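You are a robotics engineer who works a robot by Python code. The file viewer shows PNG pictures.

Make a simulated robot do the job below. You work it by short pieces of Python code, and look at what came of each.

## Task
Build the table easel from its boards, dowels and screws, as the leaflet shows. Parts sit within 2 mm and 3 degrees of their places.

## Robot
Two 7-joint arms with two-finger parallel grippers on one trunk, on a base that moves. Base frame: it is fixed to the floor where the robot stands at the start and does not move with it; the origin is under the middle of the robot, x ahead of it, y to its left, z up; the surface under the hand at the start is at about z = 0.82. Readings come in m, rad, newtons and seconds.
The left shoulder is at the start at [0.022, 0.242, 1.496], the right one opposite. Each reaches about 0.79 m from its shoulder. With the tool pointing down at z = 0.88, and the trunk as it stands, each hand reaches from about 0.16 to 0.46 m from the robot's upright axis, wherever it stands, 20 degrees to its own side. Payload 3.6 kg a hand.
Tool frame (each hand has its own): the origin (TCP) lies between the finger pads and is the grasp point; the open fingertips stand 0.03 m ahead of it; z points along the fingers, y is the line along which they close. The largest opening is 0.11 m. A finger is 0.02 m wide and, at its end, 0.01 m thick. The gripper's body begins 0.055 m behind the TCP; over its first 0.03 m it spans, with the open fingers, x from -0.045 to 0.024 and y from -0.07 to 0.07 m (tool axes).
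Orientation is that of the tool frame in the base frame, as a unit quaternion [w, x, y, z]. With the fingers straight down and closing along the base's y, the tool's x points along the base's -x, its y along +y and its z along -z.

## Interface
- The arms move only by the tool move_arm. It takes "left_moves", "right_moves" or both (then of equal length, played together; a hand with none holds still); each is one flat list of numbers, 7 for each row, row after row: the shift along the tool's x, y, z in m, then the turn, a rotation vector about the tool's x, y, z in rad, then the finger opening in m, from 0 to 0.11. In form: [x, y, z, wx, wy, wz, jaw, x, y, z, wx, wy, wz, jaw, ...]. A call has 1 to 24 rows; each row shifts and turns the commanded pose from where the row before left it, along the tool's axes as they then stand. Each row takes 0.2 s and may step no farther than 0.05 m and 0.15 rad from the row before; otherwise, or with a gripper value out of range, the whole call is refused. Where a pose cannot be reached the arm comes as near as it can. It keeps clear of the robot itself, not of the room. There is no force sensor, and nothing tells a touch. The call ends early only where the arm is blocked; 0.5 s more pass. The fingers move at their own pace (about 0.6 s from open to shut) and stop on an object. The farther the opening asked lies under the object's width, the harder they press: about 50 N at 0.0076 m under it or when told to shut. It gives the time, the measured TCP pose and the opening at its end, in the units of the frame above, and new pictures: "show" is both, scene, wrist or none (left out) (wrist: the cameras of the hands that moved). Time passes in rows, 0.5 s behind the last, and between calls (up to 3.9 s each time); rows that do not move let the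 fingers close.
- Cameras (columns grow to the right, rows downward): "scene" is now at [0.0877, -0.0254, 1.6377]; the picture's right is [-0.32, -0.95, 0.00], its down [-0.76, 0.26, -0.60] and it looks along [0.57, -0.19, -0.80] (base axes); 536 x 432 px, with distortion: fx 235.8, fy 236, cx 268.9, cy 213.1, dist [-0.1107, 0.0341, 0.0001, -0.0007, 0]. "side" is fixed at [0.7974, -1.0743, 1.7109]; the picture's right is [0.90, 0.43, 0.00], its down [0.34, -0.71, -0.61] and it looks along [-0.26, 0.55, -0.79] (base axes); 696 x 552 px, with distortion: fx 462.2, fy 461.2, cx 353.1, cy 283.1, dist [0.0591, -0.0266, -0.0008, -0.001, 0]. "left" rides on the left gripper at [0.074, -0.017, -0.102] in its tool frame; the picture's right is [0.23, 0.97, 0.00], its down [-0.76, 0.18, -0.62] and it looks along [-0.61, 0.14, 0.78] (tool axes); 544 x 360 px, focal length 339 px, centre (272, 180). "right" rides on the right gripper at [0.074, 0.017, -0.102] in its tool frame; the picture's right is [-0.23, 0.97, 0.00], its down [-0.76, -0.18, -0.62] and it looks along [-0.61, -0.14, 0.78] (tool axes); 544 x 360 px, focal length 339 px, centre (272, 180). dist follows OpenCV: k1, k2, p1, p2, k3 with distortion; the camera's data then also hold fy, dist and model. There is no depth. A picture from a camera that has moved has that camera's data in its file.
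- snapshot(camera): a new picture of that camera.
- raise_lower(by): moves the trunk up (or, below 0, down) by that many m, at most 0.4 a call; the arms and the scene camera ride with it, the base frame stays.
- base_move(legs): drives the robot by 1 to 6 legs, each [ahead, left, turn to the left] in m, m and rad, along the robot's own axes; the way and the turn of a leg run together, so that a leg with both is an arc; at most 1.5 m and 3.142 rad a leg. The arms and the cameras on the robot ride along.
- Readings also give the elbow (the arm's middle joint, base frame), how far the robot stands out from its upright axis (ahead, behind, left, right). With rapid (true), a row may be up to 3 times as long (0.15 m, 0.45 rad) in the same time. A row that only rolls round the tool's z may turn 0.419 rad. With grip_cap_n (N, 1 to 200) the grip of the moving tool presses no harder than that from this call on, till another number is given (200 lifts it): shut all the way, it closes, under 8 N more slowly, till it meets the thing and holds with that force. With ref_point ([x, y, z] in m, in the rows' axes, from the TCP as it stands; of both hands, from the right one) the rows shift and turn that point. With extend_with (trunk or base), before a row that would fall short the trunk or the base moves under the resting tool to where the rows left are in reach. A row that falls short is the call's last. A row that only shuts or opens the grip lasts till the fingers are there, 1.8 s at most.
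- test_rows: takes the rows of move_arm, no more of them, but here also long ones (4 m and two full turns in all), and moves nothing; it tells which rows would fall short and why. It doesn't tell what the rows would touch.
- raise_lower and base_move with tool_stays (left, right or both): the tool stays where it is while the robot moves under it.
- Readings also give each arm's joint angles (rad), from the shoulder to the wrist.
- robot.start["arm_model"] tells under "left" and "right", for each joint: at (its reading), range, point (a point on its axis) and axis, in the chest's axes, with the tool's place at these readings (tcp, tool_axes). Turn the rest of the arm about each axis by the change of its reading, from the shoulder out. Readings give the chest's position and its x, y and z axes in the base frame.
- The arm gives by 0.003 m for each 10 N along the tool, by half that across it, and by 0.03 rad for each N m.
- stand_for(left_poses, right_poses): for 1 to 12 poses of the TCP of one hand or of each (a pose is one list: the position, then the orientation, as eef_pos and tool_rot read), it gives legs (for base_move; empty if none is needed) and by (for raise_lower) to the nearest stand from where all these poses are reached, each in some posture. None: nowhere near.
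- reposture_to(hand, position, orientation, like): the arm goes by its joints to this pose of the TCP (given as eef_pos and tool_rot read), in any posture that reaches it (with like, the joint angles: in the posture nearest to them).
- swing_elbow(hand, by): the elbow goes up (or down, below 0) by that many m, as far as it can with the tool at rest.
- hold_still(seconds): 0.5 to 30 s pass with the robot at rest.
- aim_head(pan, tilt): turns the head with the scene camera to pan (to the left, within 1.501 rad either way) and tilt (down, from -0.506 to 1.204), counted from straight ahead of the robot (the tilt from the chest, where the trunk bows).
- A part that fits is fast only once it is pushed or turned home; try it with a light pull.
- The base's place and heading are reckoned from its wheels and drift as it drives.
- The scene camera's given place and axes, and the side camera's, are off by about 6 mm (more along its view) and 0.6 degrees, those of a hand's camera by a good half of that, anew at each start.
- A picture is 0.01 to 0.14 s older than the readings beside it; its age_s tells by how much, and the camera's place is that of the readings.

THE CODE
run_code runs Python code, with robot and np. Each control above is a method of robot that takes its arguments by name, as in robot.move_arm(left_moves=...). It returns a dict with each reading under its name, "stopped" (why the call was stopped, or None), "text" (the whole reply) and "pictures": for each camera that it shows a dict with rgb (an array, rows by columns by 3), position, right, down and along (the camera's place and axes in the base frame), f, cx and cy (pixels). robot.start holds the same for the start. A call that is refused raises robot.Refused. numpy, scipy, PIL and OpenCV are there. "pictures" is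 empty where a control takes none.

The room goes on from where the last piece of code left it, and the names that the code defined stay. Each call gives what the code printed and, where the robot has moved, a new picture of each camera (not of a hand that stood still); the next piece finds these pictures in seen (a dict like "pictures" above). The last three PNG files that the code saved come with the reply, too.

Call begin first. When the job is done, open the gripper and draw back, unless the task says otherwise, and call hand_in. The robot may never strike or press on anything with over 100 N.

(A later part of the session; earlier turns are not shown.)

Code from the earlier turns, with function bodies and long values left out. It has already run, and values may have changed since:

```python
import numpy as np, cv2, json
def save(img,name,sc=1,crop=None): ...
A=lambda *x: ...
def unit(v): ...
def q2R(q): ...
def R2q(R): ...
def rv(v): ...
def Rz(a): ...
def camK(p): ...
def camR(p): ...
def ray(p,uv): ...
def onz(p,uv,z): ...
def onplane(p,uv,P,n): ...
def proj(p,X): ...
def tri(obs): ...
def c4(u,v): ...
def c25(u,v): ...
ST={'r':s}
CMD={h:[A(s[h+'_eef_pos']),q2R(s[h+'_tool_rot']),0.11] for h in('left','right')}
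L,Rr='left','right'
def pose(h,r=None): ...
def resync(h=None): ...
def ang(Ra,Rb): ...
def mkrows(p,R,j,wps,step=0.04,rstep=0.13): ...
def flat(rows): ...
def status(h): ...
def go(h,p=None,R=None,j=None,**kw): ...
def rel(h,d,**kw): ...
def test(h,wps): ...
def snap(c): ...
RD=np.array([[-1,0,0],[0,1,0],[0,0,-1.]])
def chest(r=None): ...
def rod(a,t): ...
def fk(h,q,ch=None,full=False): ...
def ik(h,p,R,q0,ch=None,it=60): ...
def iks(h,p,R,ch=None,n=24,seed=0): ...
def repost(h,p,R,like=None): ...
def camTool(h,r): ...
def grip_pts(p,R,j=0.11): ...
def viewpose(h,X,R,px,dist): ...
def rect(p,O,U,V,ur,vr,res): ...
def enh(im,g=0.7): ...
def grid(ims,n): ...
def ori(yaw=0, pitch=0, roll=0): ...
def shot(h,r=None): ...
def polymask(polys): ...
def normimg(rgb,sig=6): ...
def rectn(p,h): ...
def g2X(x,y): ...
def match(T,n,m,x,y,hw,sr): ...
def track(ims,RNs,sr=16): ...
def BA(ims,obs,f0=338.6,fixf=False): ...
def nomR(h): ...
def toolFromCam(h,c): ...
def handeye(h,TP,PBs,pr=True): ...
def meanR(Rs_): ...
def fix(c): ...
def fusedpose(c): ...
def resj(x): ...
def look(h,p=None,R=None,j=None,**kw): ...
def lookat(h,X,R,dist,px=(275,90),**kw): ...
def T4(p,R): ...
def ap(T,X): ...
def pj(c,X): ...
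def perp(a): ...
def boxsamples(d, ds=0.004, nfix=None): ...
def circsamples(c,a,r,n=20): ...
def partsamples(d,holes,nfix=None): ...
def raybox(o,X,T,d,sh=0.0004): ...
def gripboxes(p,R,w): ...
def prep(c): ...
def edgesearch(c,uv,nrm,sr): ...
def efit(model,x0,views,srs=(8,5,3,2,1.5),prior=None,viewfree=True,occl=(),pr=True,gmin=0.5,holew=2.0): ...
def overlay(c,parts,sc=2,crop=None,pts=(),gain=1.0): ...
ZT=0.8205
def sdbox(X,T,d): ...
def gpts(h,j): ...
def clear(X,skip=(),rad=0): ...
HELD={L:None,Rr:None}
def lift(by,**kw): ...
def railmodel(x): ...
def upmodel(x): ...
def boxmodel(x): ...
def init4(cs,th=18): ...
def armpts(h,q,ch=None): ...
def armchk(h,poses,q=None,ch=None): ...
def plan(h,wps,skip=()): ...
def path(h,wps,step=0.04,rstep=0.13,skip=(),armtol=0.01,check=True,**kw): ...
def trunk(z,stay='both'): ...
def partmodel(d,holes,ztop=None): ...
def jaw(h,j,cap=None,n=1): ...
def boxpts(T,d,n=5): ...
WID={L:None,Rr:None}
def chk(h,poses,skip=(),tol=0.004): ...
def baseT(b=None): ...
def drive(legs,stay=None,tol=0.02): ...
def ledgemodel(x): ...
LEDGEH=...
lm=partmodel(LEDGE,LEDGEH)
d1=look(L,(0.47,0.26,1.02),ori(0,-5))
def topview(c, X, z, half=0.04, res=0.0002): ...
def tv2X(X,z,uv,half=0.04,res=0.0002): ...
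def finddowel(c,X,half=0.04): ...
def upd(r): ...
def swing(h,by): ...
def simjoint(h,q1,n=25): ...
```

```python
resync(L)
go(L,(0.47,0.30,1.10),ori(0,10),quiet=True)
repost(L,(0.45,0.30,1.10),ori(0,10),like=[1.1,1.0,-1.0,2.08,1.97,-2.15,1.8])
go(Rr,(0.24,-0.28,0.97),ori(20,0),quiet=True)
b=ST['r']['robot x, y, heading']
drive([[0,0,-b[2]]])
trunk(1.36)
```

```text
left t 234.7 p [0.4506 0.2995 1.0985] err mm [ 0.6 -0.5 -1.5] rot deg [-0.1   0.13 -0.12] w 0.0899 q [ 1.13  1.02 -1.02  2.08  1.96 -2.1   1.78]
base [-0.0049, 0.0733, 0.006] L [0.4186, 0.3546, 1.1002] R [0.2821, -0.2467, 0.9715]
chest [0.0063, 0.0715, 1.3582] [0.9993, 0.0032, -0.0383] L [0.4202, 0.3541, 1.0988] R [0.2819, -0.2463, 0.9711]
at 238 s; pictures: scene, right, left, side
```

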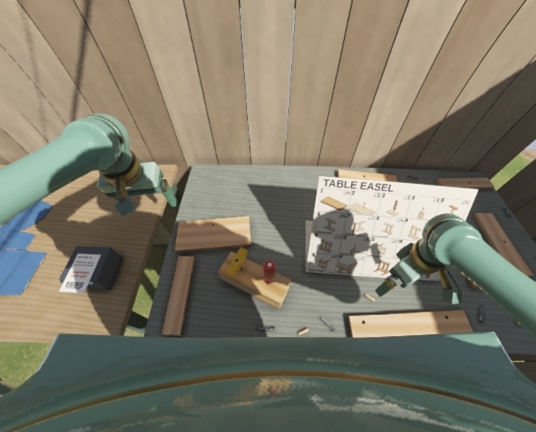

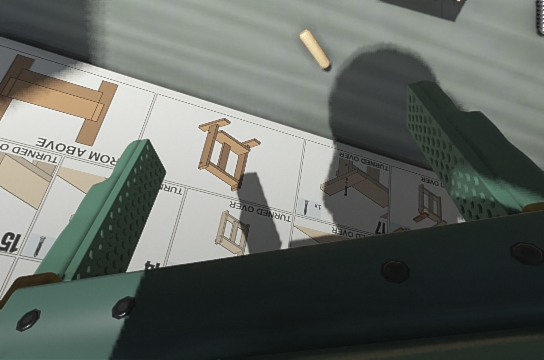

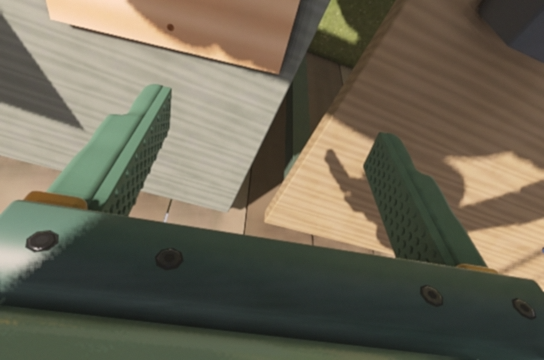

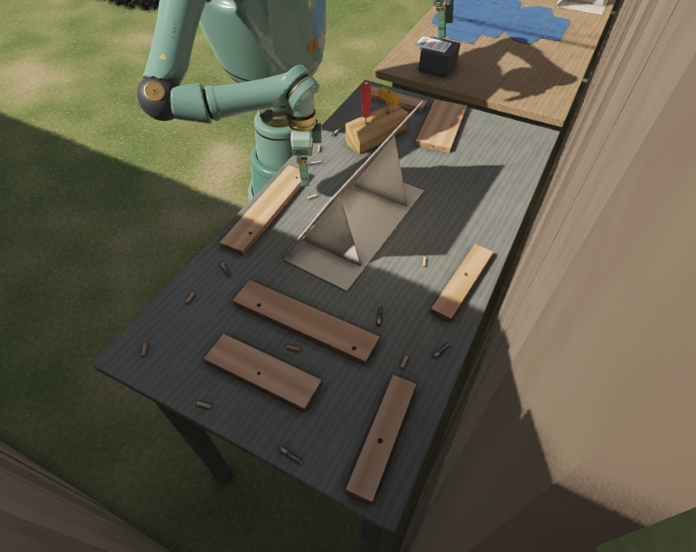

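```python
def yawof(ax,near):
    y=np.degrees(np.arctan2(ax[1],ax[0])); return y+180*np.round((near-y)/180)
def hover_dowel(h,X,near,off=0.010):
    c=lookat(h,A(X[0],X[1],ZT),ori(near,0),0.21,j=0.05) if False else look(h,viewpose(h,A(X[0],X[1],ZT),ori(near,0),(275,75),0.21),ori(near,0),0.06)
    P,ax,im=finddowel(c,X)
    if P is None: save(im,'a.png'); raise RuntimeError('no dowel')
    y=yawof(ax,near); R=ori(y,0)
    c=look(h,A(P[0],P[1],ZT+0.055)+R[:,0]*off,R,0.04)
    P2,ax2,im2=finddowel(c,P); save(np.hstack([im,im2]),'a.png')
    if P2 is None: raise RuntimeError('no dowel close')
    y=yawof(ax2,y); R=ori(y,0)
    # aim relative to where the hand really is
    return A(P2[0],P2[1],ZT+0.030)+R[:,0]*off+(CMD[h][0]-c['P'])*A(1,1,0.5),R
def grab_small(h,p,R,cap=25):
    go(h,p+A(0,0,0.012),R,0.028,quiet=True); go(h,p,step=0.004)
    w=jaw(h,0.0,cap=cap); w=jaw(h,0.0); WID[h]=w
    rel(h,(0,0,0.03),step=0.015,quiet=True); print('width',w,ST['r'][h+'_width'])
p,R=hover_dowel(Rr,(0.275,-0.219),53)
grab_small(Rr,p,R)
c=look(Rr); save(c['rgb'],'b.png',3,(180,60,380,260))
```

```text
dowel [ 0.2758 -0.218   0.8245] dir deg 53.1 len,wid mm [31.5  8.5]
dowel [ 0.2763 -0.2175  0.8245] dir deg 53.0 len,wid mm [32.2  8.3]
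Traceback (most recent call last):
  File "code46", line 16, in grab_small
    go(h,p+A(0,0,0.012),R,0.028,quiet=True); go(h,p,step=0.004)
                                             ~~^^^^^^^^^^^^^^^^
  File "code3", line 45, in go
    def go(h,p=None,R=None,j=None,**kw): return path(h,[(p,R,j)],**kw)
                                                ~~~~^^^^^^^^^^^^^^^^^^
  File "code31", line 30, in path
    return _path1(h,wps,step,rstep,skip,**kw)
  File "code26", line 48, in path
    if bad: raise RuntimeError('clearance %s'%bad)
            ^^^^^^^^^^^^^^^^^^^^^^^^^^^^^^^^^^^^^^
RuntimeError: clearance {'table': -0.0001}
at 242 s; pictures: scene, right, side, a.png
```

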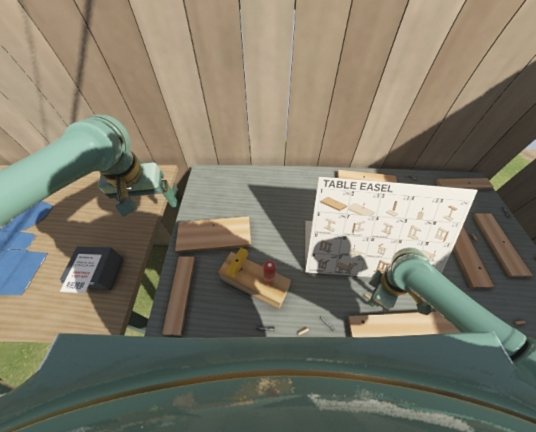

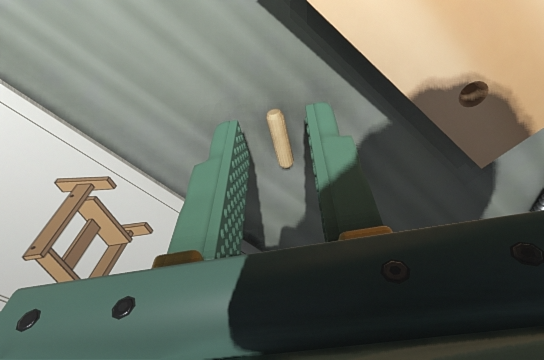

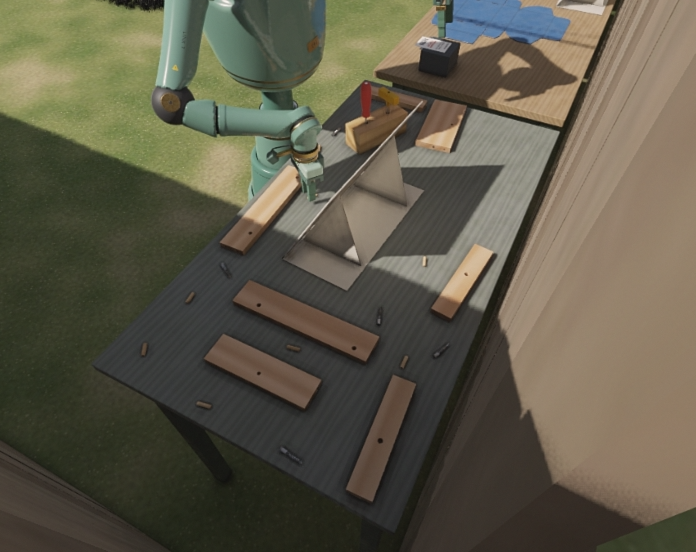

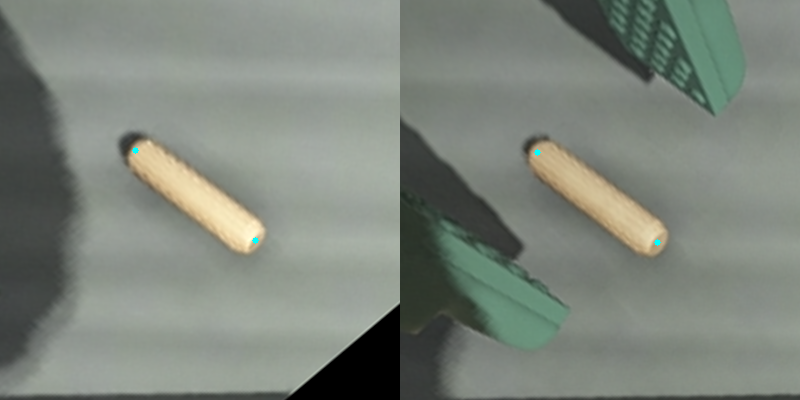

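```python
def _chk0(h,poses,skip=(),tol=0.004):
    worst={}
    for p,R,j in poses:
        cl=clear(p+gpts(h,j)@R.T,skip)
        if HELD[h] is not None:
            for k,v in clear(p+HELD[h]@R.T,tuple(skip)+('table',)).items(): cl[k]=min(cl[k],v)
        for k,v in cl.items(): worst[k]=min(worst.get(k,9),v)
    return {k:round(v,4) for k,v in worst.items() if v<(-0.0015 if k=='table' else tol)},worst
grab_small(Rr,p,R)
c=look(Rr); save(c['rgb'],'b.png',3,(180,60,380,260))
```

```text
right t 243.5 p [ 0.2705 -0.2261  0.85  ] err mm [ 0.0392 -0.6856 -0.4003] rot deg [ 0.05 -0.1   0.04] w 0.0279 q [-0.07  0.72 -0.5   1.86  1.07 -1.67  0.15]
width 0.006 0.006
at 247 s; pictures: scene, right, side, b.png
```

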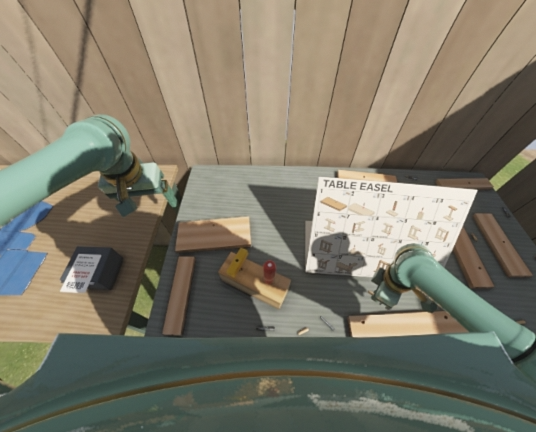

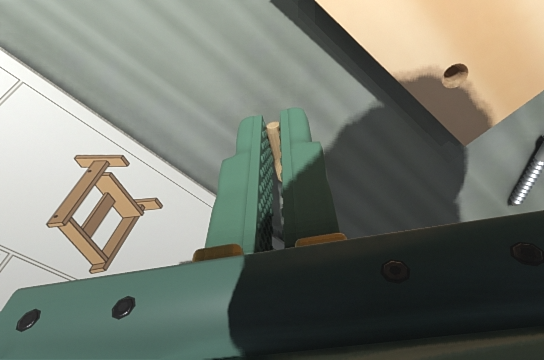

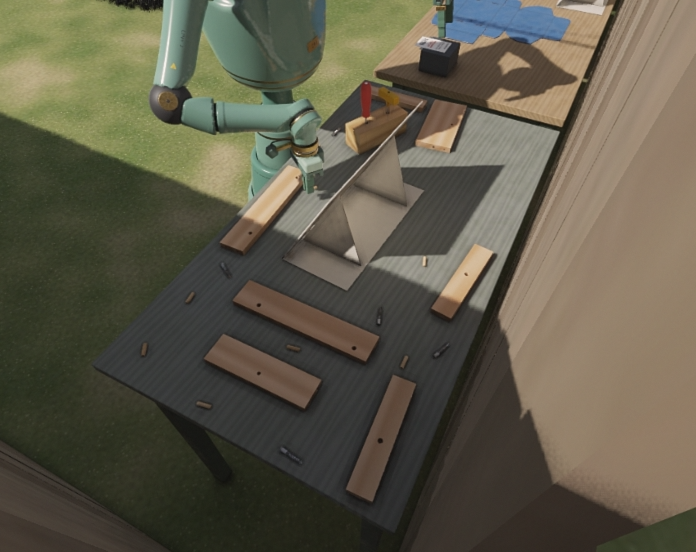

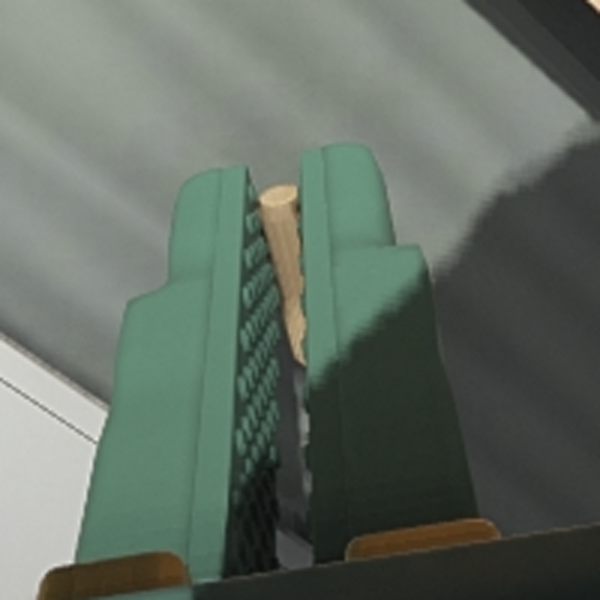

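```python
HP=A(0.34,0.0,1.14); RA=ori(60,90); RB=ori(-30,0)
pA=HP-RA@A(-0.010,0,0.026)
wps=[((0.26,-0.22,1.0),ori(53,20)),((0.30,-0.12,1.12),ori(60,70)),(pA,RA)]
plan(Rr,wps); path(Rr,wps)
wps=[((0.38,0.20,1.20),ori(-15,0),0.03),(HP+A(0,0,0.015+0.03+0.015),RB,0.03)]
plan(L,wps); path(L,wps)
print(test(L,[(HP+A(0,0,0.033),RB,0.03)]))
cl=look(L); cr=look(Rr)
save(grid([overlay(cl,[],2,(120,0,420,270),pts=[HP+A(0,0,0.015)]),overlay(cr,[],2,(120,0,420,270),pts=[HP+A(0,0,0.015),HP-A(0,0,0.015),cl['P']+cl['R']@A(0,0,0.03)])],2),'a.png')
```

```text
hand {} arm {} q [-0.27  0.41 -0.17  2.26  1.77 -0.81 -0.91] True | every row is in reach
right t 249.9 p [ 0.3242 -0.0231  1.131 ] err mm [-2.8    -0.5833  1.    ] rot deg [0.07 0.04 0.16] w 0.006 q [-0.28  0.39 -0.16  2.27  1.77 -0.84 -0.9 ]
hand {} arm {} q [ 1.47 -0.01 -1.34  1.67  2.29 -2.29  1.96] True | every row is in reach
left t 252.7 p [0.337  0.     1.2012] err mm [-3.   0.   1.2] rot deg [-0.    0.   -0.13] w 0.0302 q [ 1.48 -0.01 -1.35  1.69  2.28 -2.27  1.96]
every row is in reach
at 254 s; pictures: scene, right, left, side, a.png
```

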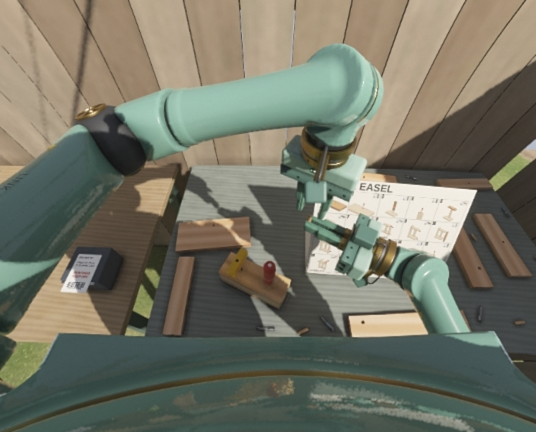

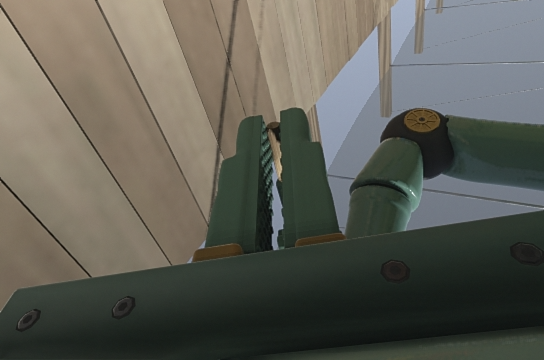

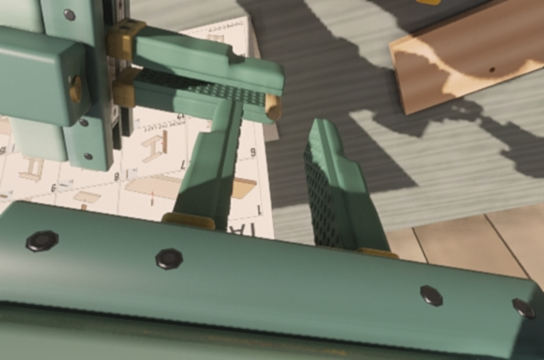

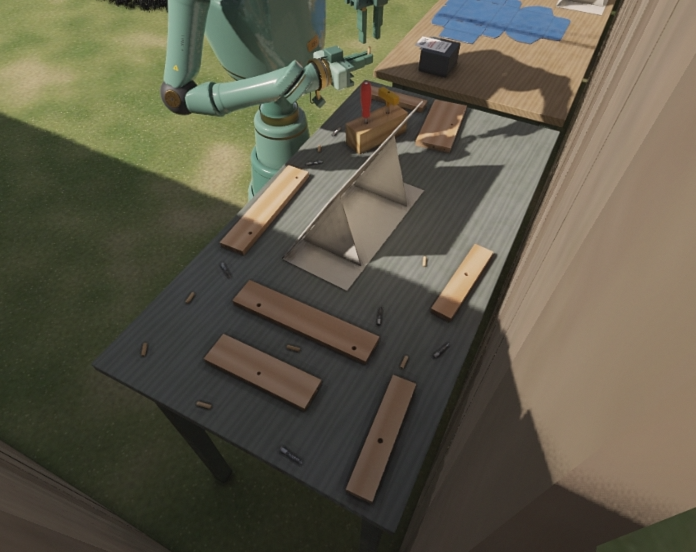

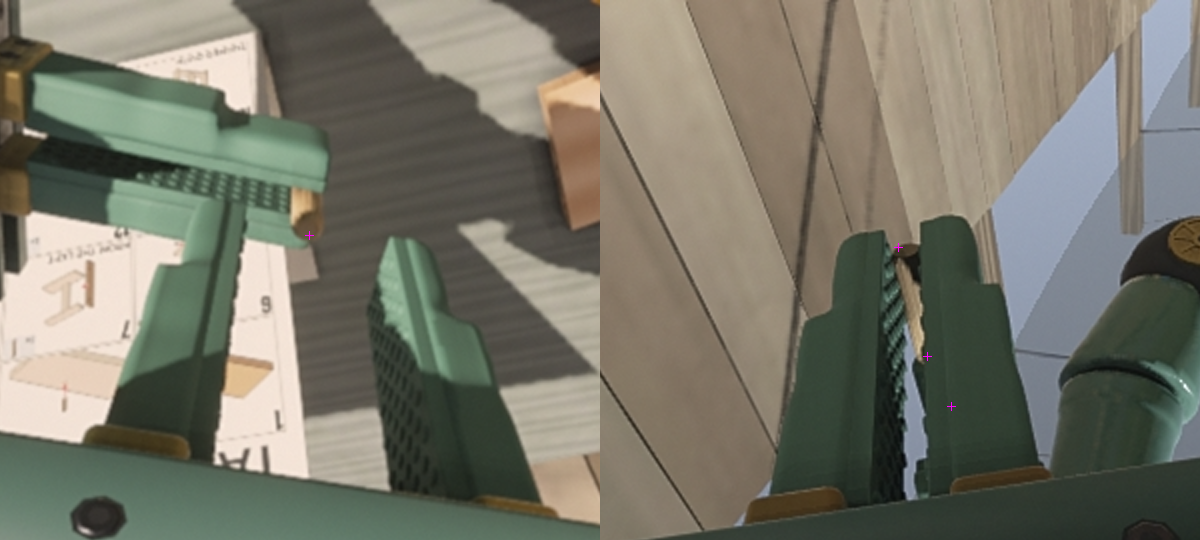

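```python
def absorb(h,c):
    CMD[h][0]=c['P'].copy(); CMD[h][1]=c['R'].copy()
def goex(h,p,R=None,j=None,tol=0.0007,**kw):
    p=A(p); R=CMD[h][1].copy() if R is None else R
    c=look(h,p,R,j,**kw)
    if np.linalg.norm(c['P']-p)>tol or ang(c['R'],R)>0.005:
        absorb(h,c); c=look(h,p,R,**kw)
    return c
def toolpt(c,x): return c['P']+c['R']@A(x)
absorb(L,cl); absorb(Rr,cr)
top=toolpt(cr,(-0.025,0,0.0265)); print('expected top',top,pj(cl,top),'seen',onz(cl,(274,112.5),top[2]))
print('lower end in right tool',cr['R'].T@(onplane(cr,(273,125),toolpt(cr,(0,0,0.0265)),cr['R'][:,2])-cr['P']))
def cylpts(a,b,r,n=16):
    u,v=perp(b-a); t=np.arange(n)*2*np.pi/n; ring=r*(np.outer(np.cos(t),u)+np.outer(np.sin(t),v)); return np.vstack([a+ring,b+ring])
def drawpts(im,c,P,sc,crop,col=(0,255,255)):
    for u in pj(c,P): cv2.circle(im,tuple(int(t) for t in ((u-crop[:2]+.5)*sc-.5)*8),8,col,-1,cv2.LINE_AA,3)
    return im
def zoom(c,X,half=40,sc=6,pts=None,gain=1.0):
    u=pj(c,A(X))[0]; x0=int(np.clip(u[0]-half,0,544-2*half)); y0=int(np.clip(u[1]-half,0,360-2*half)); cr_=A(x0,y0)
    im=cv2.resize(np.clip(c['rgb'][y0:y0+2*half,x0:x0+2*half]*float(gain),0,255).astype(np.uint8),None,fx=sc,fy=sc,interpolation=cv2.INTER_CUBIC)
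    if pts is not None: drawpts(im,c,pts,sc,cr_)
    zoom.last=(x0,y0,sc); return im
bot=toolpt(cr,(0.005,0,0.0265)); P_=cylpts(top,bot,0.003)
save(np.hstack([zoom(cl,top,pts=P_),zoom(cr,(top+bot)/2,pts=P_,gain=1.6)]),'a.png')
```

```text
expected top [0.3383 0.0011 1.1562] [[275.4198 114.6711]] seen [0.337  0.0007 1.1562]
lower end in right tool [ 0.0049 -0.0005  0.0265]
at 254 s; pictures: a.png
```

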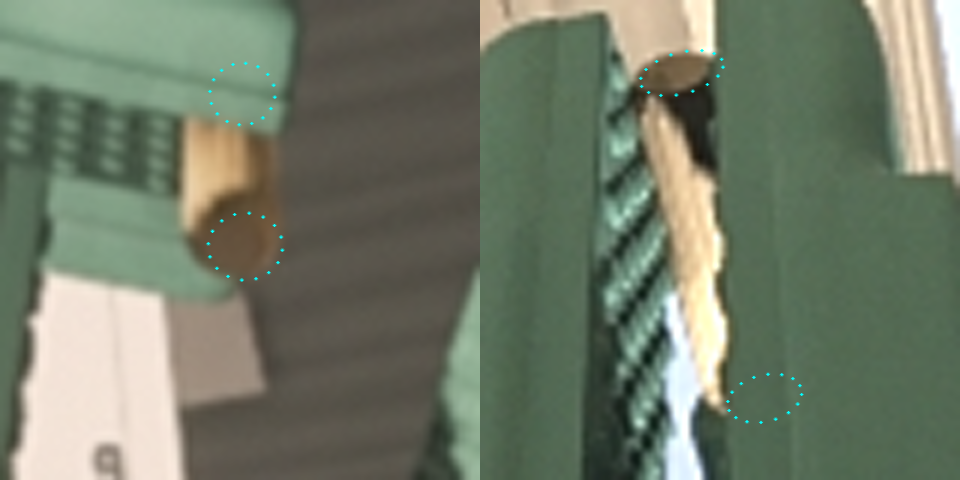

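```python
top=onz(cl,(274,112.5),top[2])
go(L,top+A(0,0,0.018),RB,step=0.008)
w=jaw(L,0.0,cap=40); w=jaw(L,0.0); WID[L]=w; print(w)
jaw(Rr,0.04); WID[Rr]=None
go(Rr,CMD[Rr][0]-RA[:,2]*0.05+A(0,0,-0.0),j=0.11,step=0.02)
cl=look(L); cr=look(Rr)
a,b=toolpt(cl,(0,0,0.018)),toolpt(cl,(0,0,0.048)); P_=cylpts(a,b,0.003)
save(np.hstack([zoom(cl,b,pts=P_),zoom(cr,(a+b)/2,pts=P_,gain=1.3)]),'a.png')
```

```text
left t 255.0 p [0.3388 0.0016 1.173 ] err mm [ 1.8345  0.8665 -1.2329] rot deg [-0.03 -0.11 -0.13] w 0.0302 q [ 1.4  -0.01 -1.36  1.69  2.2  -2.27  1.94]
0.0063
right t 258.2 p [ 0.3012 -0.0672  1.1301] err mm [ 1.1563 -1.9762 -1.1487] rot deg [-0.25 -0.38  0.08] w 0.1101 q [-0.42  0.47 -0.    2.3   2.   -0.88 -1.04]
at 259 s; pictures: scene, right, left, side, a.png
```

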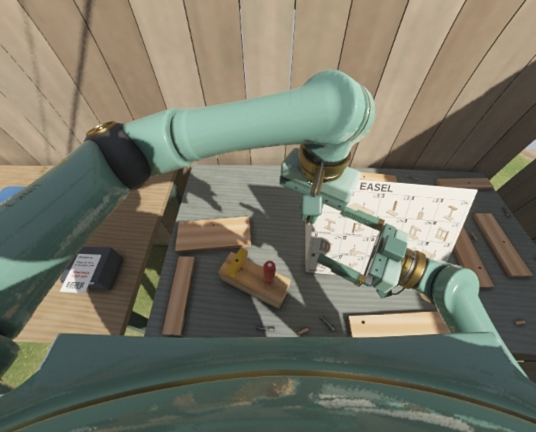

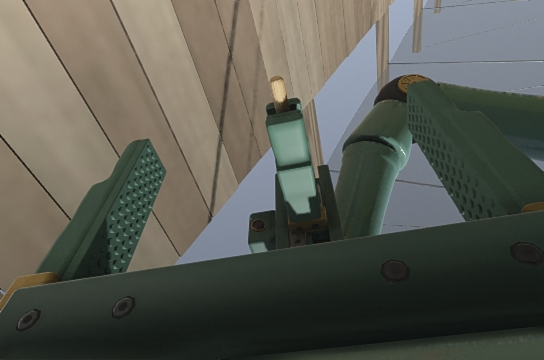

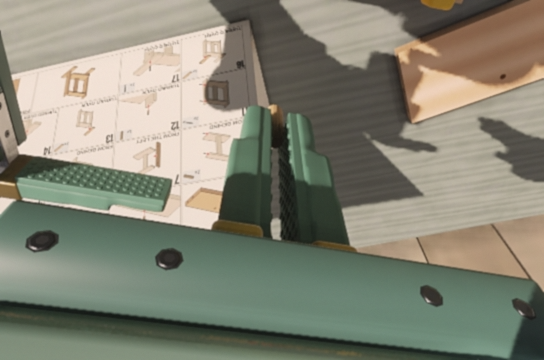

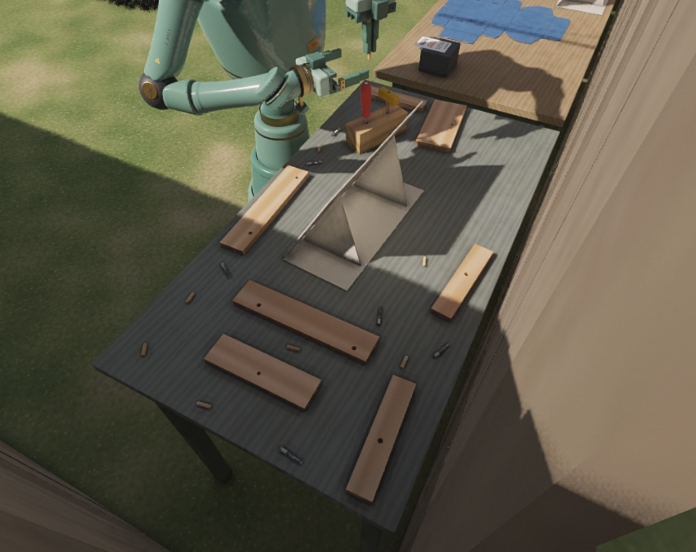

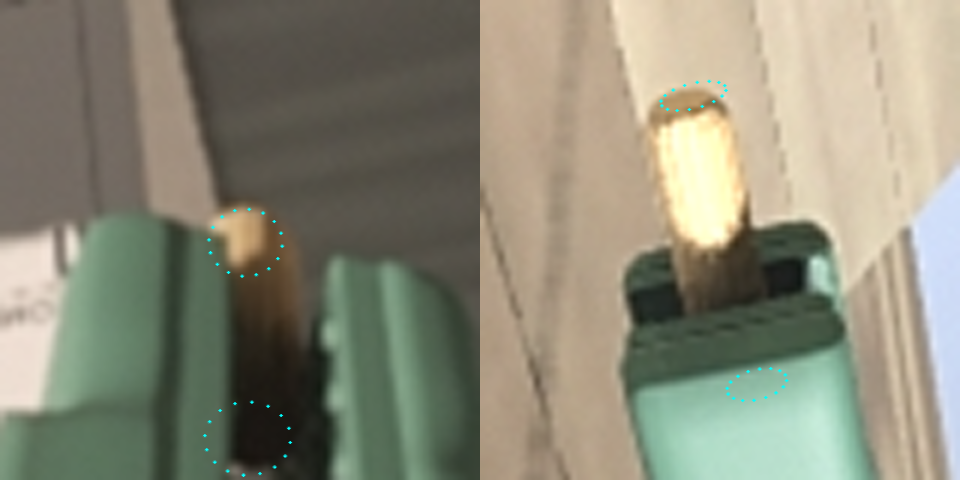

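```python
def handboxes(h,p,R,w):
    T=T4(p,R); sy=1 if h==Rr else -1
    return gripboxes(p,R,w)+[(T@T4((0.0,0,-0.16),np.eye(3)),(0.085,0.085,0.16)),(T@T4((0.085,sy*0.017,-0.113),np.eye(3)),(0.05,0.05,0.05))]
def other(h): return L if h==Rr else Rr
def handgap(h,p,R,j,o=None):
    o=o or CMD[other(h)]; X=p+gpts(h,j)@R.T
    return min(sdbox(X,T,d).min() for T,d in handboxes(other(h),o[0],o[1],max(o[2],WID[other(h)] or 0)))
go(L,(0.42,0.20,1.10),ori(-10,0),quiet=True)
V=[look(L,(0.47,0.22,0.97),ori(0,0)),look(L,(0.49,0.27,0.93),ori(0,0))]
hh=onz(d1,(261.5,113),0.8385)
x=efit(lm,[hh[0]*1e3-31.5,hh[1]*1e3,-1571,0],V,prior=[20,20,100,0.5],srs=(14,8,5,3,2,1.5))
TL=lm(x)[0][0]; H=ap(TL,LEDGEH[0][0]); print('hole',H,[ (c['P']-c['cmd'][0])*1e3 for c in V])
save(grid([overlay(c,lm(x),1.2,(0,0,544,270)) for c in V],2),'a.png')
for yaw,pit,dist in[(60,25,0.25),(70,35,0.25),(75,45,0.24)]:
    R=ori(yaw,pit); p=viewpose(Rr,H,R,(275,70),dist); print(yaw,pit,p,'gap',handgap(Rr,p,R,0.11,[H+A(0,0,0.04),RD,0.008]))
    plan(Rr,[((0.40,0.04,1.12),ori(65,50)),(p,R)])
```

```text
fit n 243 med px 0.13 in 1.0 x [  487.27   262.16 -1462.1      0.6 ] sd [0.34 0.34 1.93 0.28]
hole [0.5186 0.2656 0.8391] [array([ 1.6395,  0.6445, -0.8479]), array([-0.2277,  0.1013,  0.0545])]
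60 25 [0.4828 0.209  0.9556] gap -0.00978192819548649
hand {} arm {} q [ 0.8  -0.25 -0.92  0.88  0.92 -1.33  0.16] True | every row is in reach
70 35 [0.4866 0.1856 0.9422] gap 0.008759092442174446
hand {} arm {} q [ 0.71 -0.13 -0.85  0.97  1.04 -1.17 -0.24] True | every row is in reach
75 45 [0.4924 0.1756 0.9215] gap 0.02264738518501017
hand {'leaflet': 0.028, 'key': 0.024} arm {'leaflet': 0.037} q [ 0.67 -0.11 -0.75  0.86  1.24 -1.   -0.68] True | every row is in reach
at 264 s; pictures: scene, left, side, a.png
```

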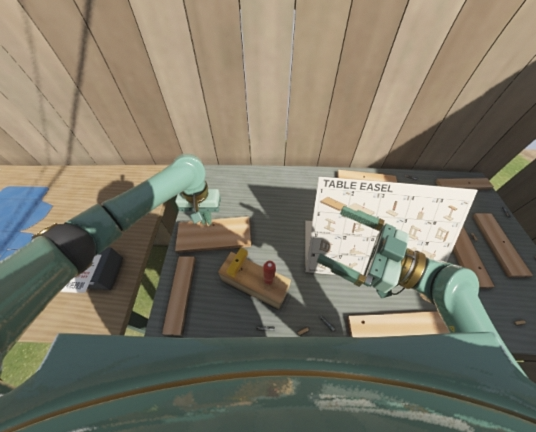

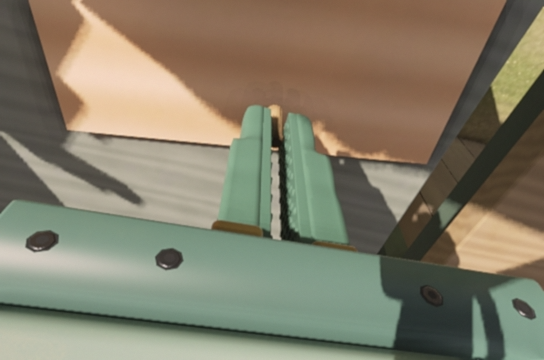

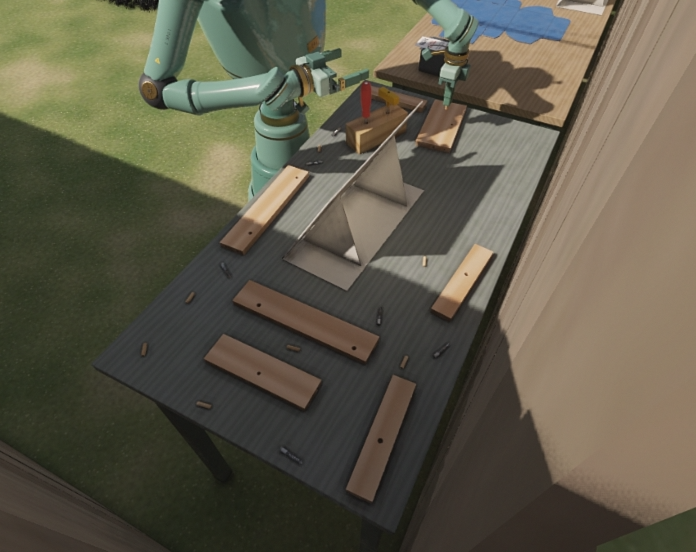

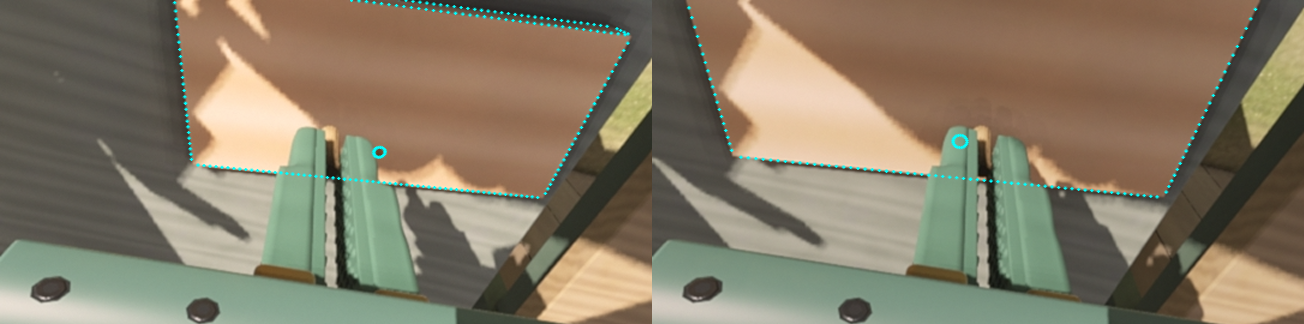

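```python
Ro=ori(70,38); po=viewpose(Rr,H,Ro,(275,70),0.275)
print(handgap(Rr,po,Ro,0.11,[H+A(0,0,0.04),RD,0.008]))
TIP=A(-0.0003,0,0.0472)
cl=goex(L,H+A(0,0,0.008)-RD@TIP,RD,step=0.02)
path(Rr,[((0.40,0.02,1.12),ori(65,50)),(po+A(0,-0.01,0.08),Ro),(po,Ro)])
cr=look(Rr); cl=look(L)
def show_ins(cl,cr,H,tip,r=0.003,rh=0.004,half=30):
    t=toolpt(cl,tip); P_=circsamples(t,cl['R'][:,2],r,16)[0]; Hh=circsamples(H,A(0,0,1),rh,16)[0]
    ims=[]
    for c in(cl,cr):
        if c is None: continue
        im=zoom(c,(t+H)/2,half,8,pts=P_); x0,y0,sc=zoom.last; drawpts(im,c,Hh,sc,A(x0,y0),(255,0,255)); ims.append(im); print('crop',zoom.last)
    return np.hstack(ims)
save(show_ins(cl,cr,H,TIP),'a.png'); print(toolpt(cl,TIP)-H)
```

```text
0.023285651559881423
right t 270.0 p [0.4764 0.1591 0.9503] err mm [ 0.5774 -2.2431 -0.4105] rot deg [ 0.22 -0.18 -0.13] w 0.1101 q [ 0.65 -0.02 -0.84  1.17  1.09 -1.19 -0.22]
crop (243, 78, 8)
crop (248, 45, 8)
[-0.0002 -0.0002  0.0077]
at 271 s; pictures: scene, right, left, side, a.png
```

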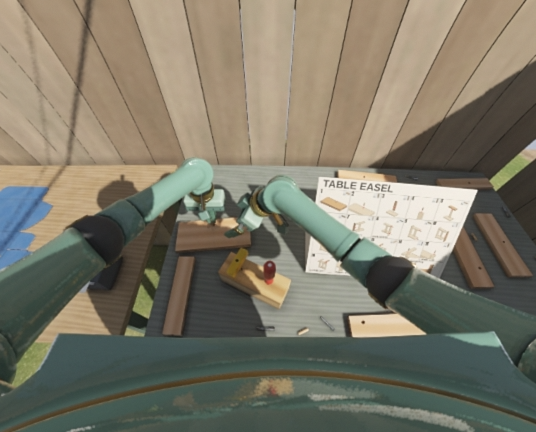

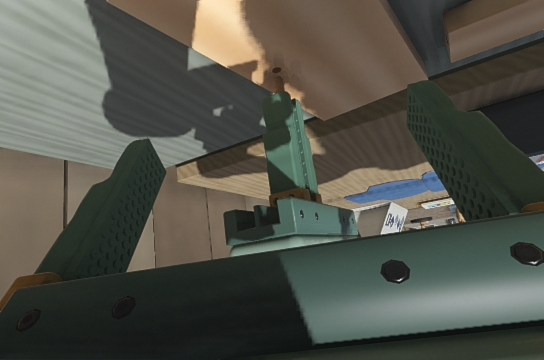

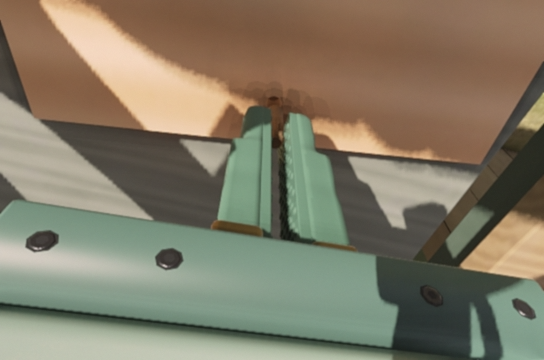

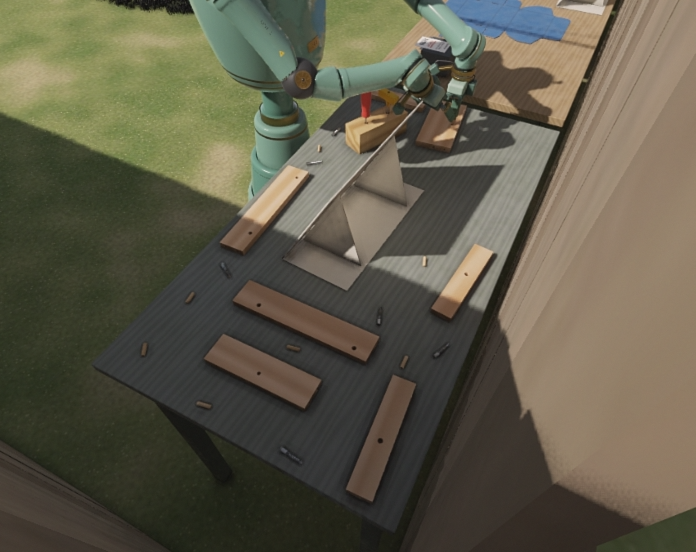

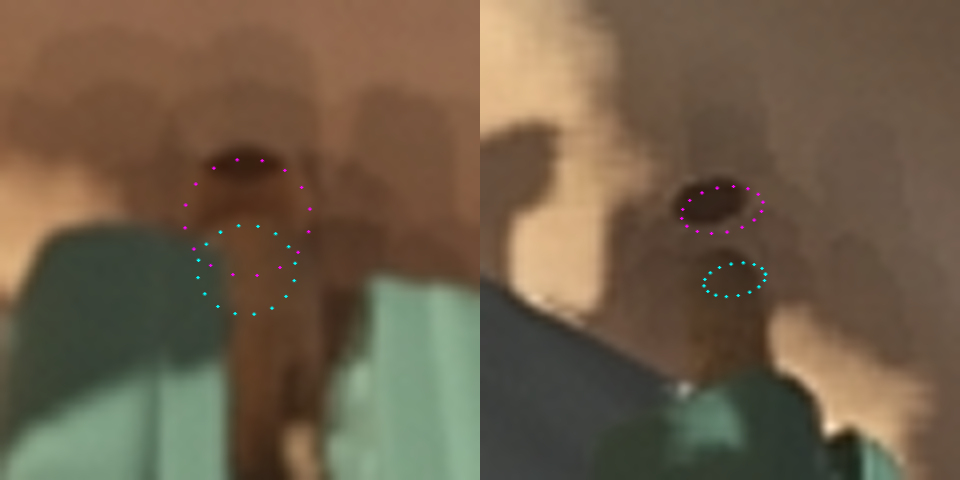

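```python
def cpose(h):
    c=fix(dict(shot(h),free=False)); return c
def probe(h,d,n,maxlag=0.004,pr=True,base=None):
    """step by d up to n times; stop when the hand lags by more than maxlag"""
    d=A(d); u=unit(d); out=[]
    e0=(cpose(h)['P']-CMD[h][0]) if base is None else base
    for i in range(n):
        go(h,CMD[h][0]+d,step=0.002,quiet=True,check=False,skip=('table','holder','key'),show='wrist')
        c=cpose(h); e=c['P']-CMD[h][0]-e0; lag=-e@u; out.append((c['P'],lag))
        if pr: print('P',c['P'],'lag %.1f'%(lag*1e3),'side',((e+lag*u)*1e3).round(1))
        if lag>maxlag: break
    probe.base=e0; return c,lag
rel(L,(-0.0004,0,-0.005),quiet=True)
c,lag=probe(L,(0,0,-0.002),7,maxlag=0.004)
print('tip depth',(H-toolpt(c,TIP))*1e3)
cr=look(Rr); save(show_ins(c,cr,H,TIP),'a.png')
```

```text
P [0.5172 0.2665 0.8867] lag 0.5 side [-1.1  0.9  0. ]
P [0.5182 0.266  0.8852] lag 1.0 side [-0.2  0.4  0. ]
P [0.5184 0.2664 0.8846] lag 2.4 side [0.  0.7 0. ]
P [0.5176 0.2657 0.8826] lag 2.4 side [-0.7  0.   0. ]
P [0.5173 0.2657 0.8819] lag 3.7 side [-1.1  0.   0. ]
P [0.5173 0.2657 0.881 ] lag 4.8 side [-1.   0.1  0. ]
tip depth [ 1.133  -0.1582  5.3112]
crop (242, 84, 8)
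crop (247, 37, 8)
at 276 s; pictures: scene, left, side, a.png
```

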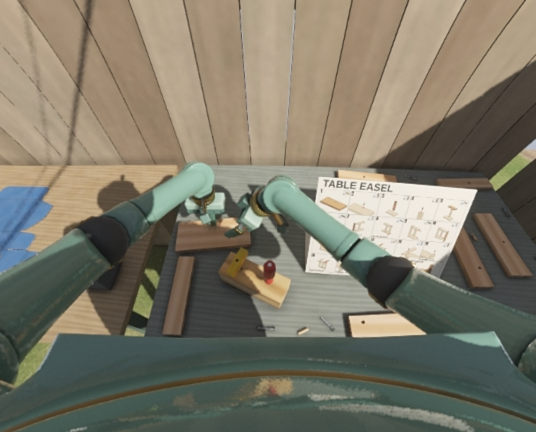

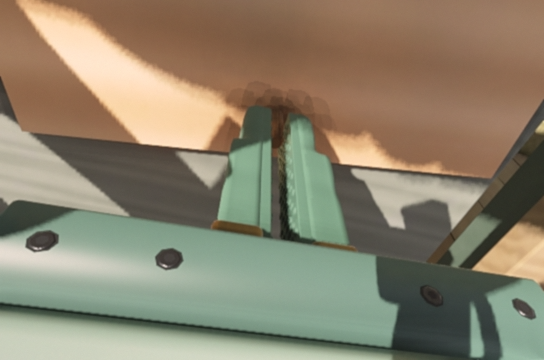

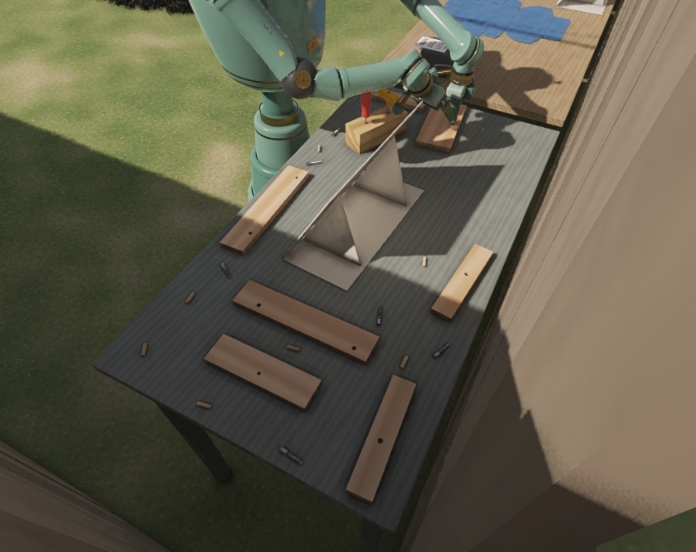

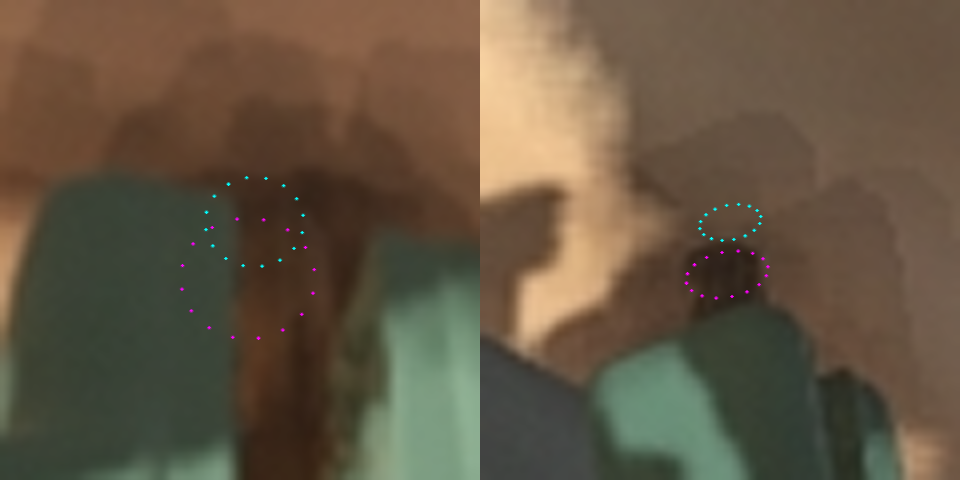

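```python
jaw(L,0.0,cap=200)
c,lag=probe(L,(0,0,-0.002),9,maxlag=0.012,base=probe.base)
print('tip depth',(H-toolpt(c,TIP))*1e3)
save(np.hstack([zoom(cl,toolpt(cl,(0,0,0.03)),40,6,gain=1.5),zoom(c,toolpt(c,(0,0,0.03)),40,6,gain=1.5)]),'a.png')
```

```text
P [0.517  0.2659 0.8799] lag 5.7 side [-1.3  0.2  0. ]
P [0.517  0.2658 0.8791] lag 6.8 side [-1.4  0.1  0. ]
P [0.5174 0.2666 0.8788] lag 8.6 side [-1.   0.9  0. ]
P [0.5182 0.2649 0.8776] lag 9.4 side [-0.1 -0.8  0. ]
P [0.5175 0.2655 0.876 ] lag 9.8 side [-0.9 -0.2  0. ]
P [0.5187 0.2653 0.8745] lag 10.3 side [ 0.4 -0.4  0. ]
P [0.5185 0.2647 0.8724] lag 10.1 side [ 0.2 -0.9  0. ]
P [0.5179 0.2656 0.8708] lag 10.5 side [-0.5 -0.1  0. ]
P [0.5194 0.2658 0.8679] lag 9.6 side [1.  0.1 0. ]
tip depth [-0.9945 -0.2124 18.4514]
at 281 s; pictures: scene, left, side, a.png
```

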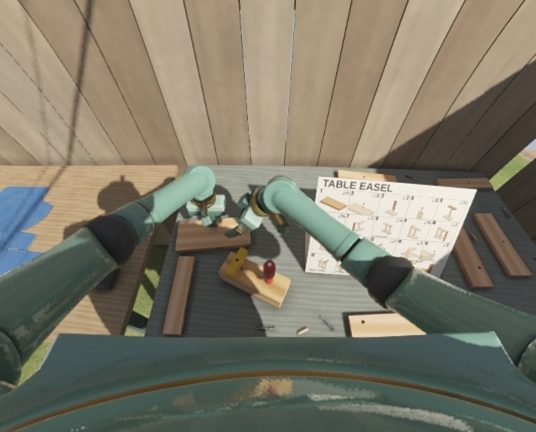

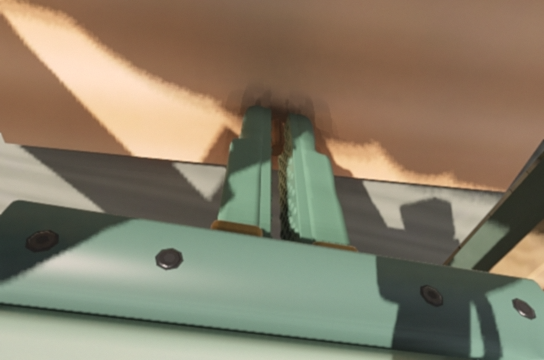

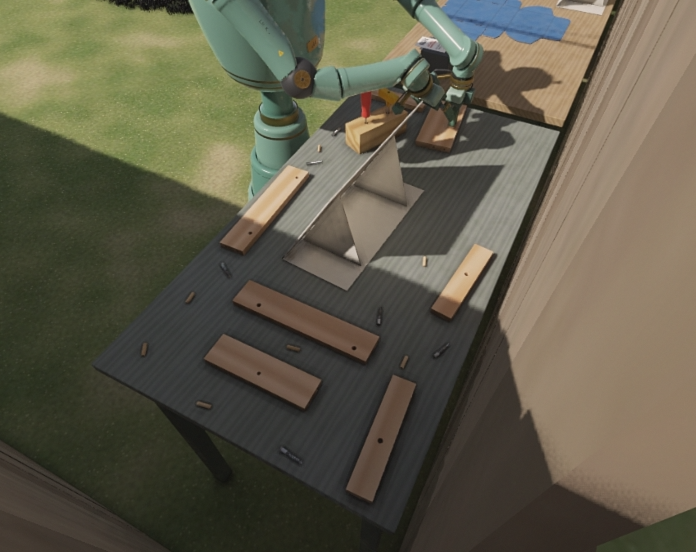

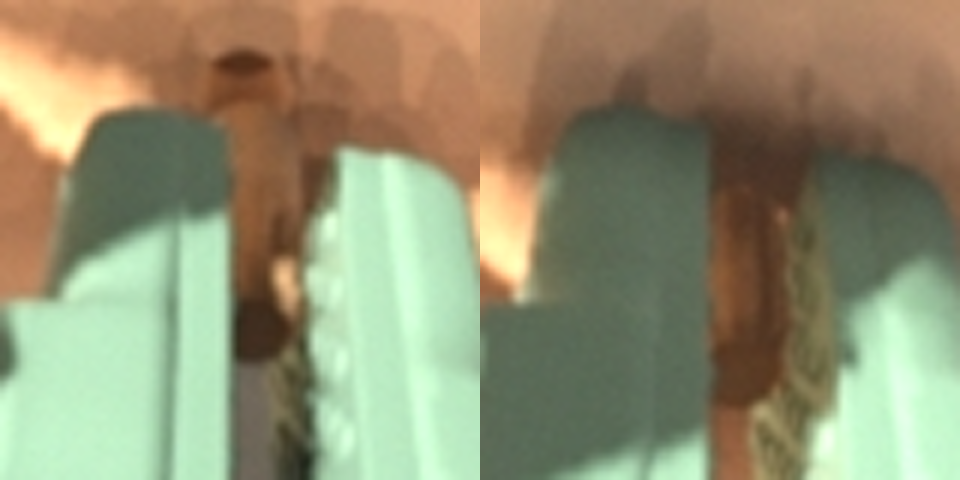

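```python
rel(L,(0,0,0.009),step=0.003,quiet=True,check=False)
jaw(L,0.03); WID[L]=None
cl=look(L,H+A(-0.0,0,0.085),RD,0.05); cr=look(Rr)
def dpts(H,hts,r=0.003): return np.vstack([circsamples(H+A(0,0,z),A(0,0,1),r,16)[0] for z in hts])
save(np.hstack([zoom(c,H+A(0,0,0.01),30,8,pts=dpts(H,[0,0.02]),gain=1.4) for c in(cl,cr)]),'a.png')
```

```text
at 284 s; pictures: scene, left, side, a.png
```

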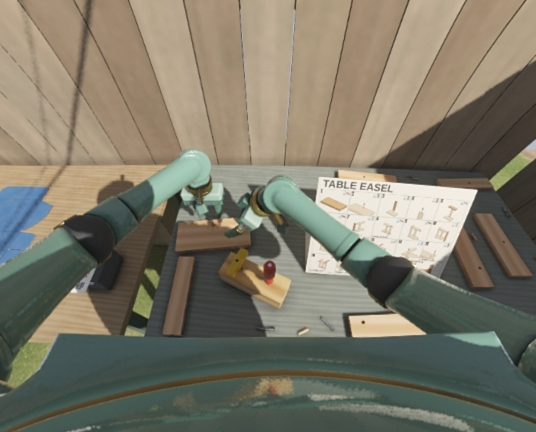

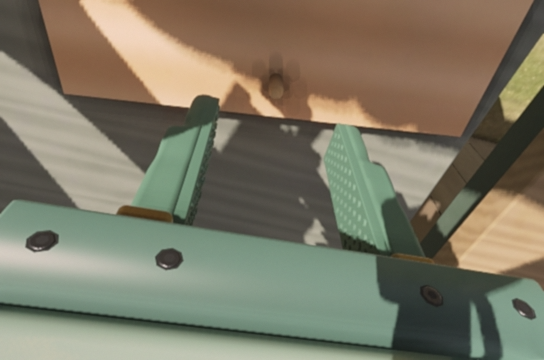

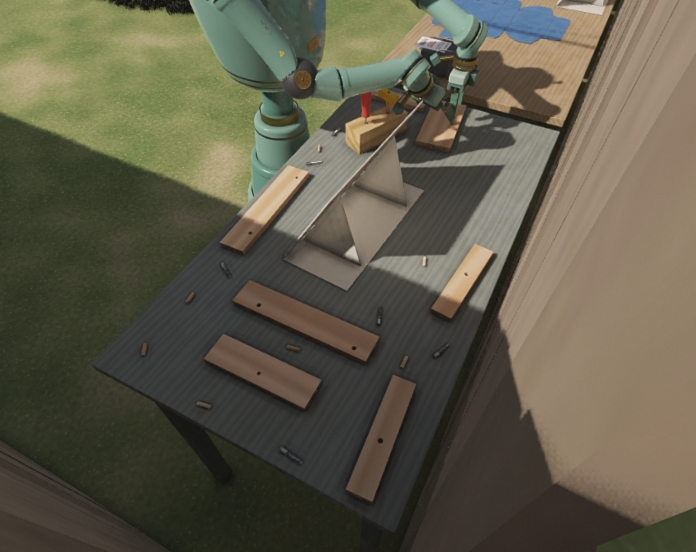

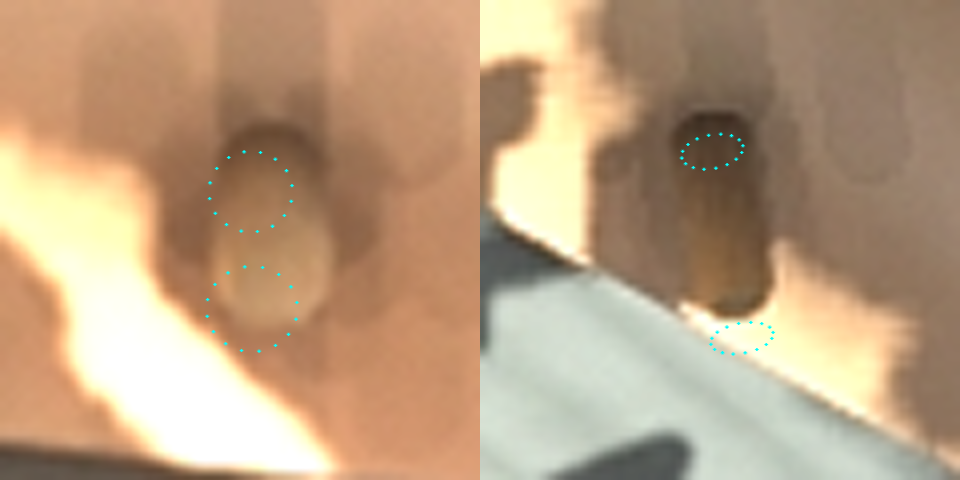

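```python
jaw(L,0.0)
Hd=H+A(-0.0005,0.001,0)
go(L,Hd+A(0,0,0.018+0.0293+0.005),RD,step=0.015)
c,lag=probe(L,(0,0,-0.003),8,maxlag=0.014)
print('fingertips above the board, mm',(c['P'][2]-0.0293-0.8385)*1e3)
rel(L,(0,0,0.06),step=0.01)
cl=look(L,j=0.05); cr=look(Rr)
save(np.hstack([zoom(c,H+A(0,0,0.01),30,8,pts=dpts(H,[0,0.02]),gain=1.4) for c in(cl,cr)]),'a.png')
```

```text
left t 285.4 p [0.5177 0.2671 0.8907] err mm [-0.3833  0.5215 -0.7014] rot deg [-0.    0.23  0.23] w 0.0002 q [ 0.89  0.28 -1.05  0.87  1.34 -1.58  0.96]
P [0.517  0.267  0.8885] lag 0.8 side [-0.1 -0.3  0. ]
P [0.5184 0.2672 0.8852] lag 0.5 side [ 1.3 -0.1  0. ]
P [0.5185 0.2672 0.8852] lag 3.4 side [ 1.4 -0.1  0. ]
P [0.5178 0.2669 0.8853] lag 6.6 side [ 0.7 -0.4  0. ]
P [0.5184 0.2667 0.8859] lag 10.2 side [ 1.3 -0.6  0. ]
P [0.5184 0.2667 0.8857] lag 13.0 side [ 1.3 -0.6  0. ]
P [0.5185 0.2667 0.8857] lag 15.9 side [ 1.4 -0.6  0. ]
fingertips above the board, mm 17.860583774465198
left t 291.3 p [0.5173 0.2673 0.9295] err mm [-0.7833  0.7215 -0.9014] rot deg [-0.    0.23  0.23] w 0.0002 q [ 0.9   0.34 -1.02  1.03  1.41 -1.73  1.08]
at 293 s; pictures: scene, left, side, a.png
```

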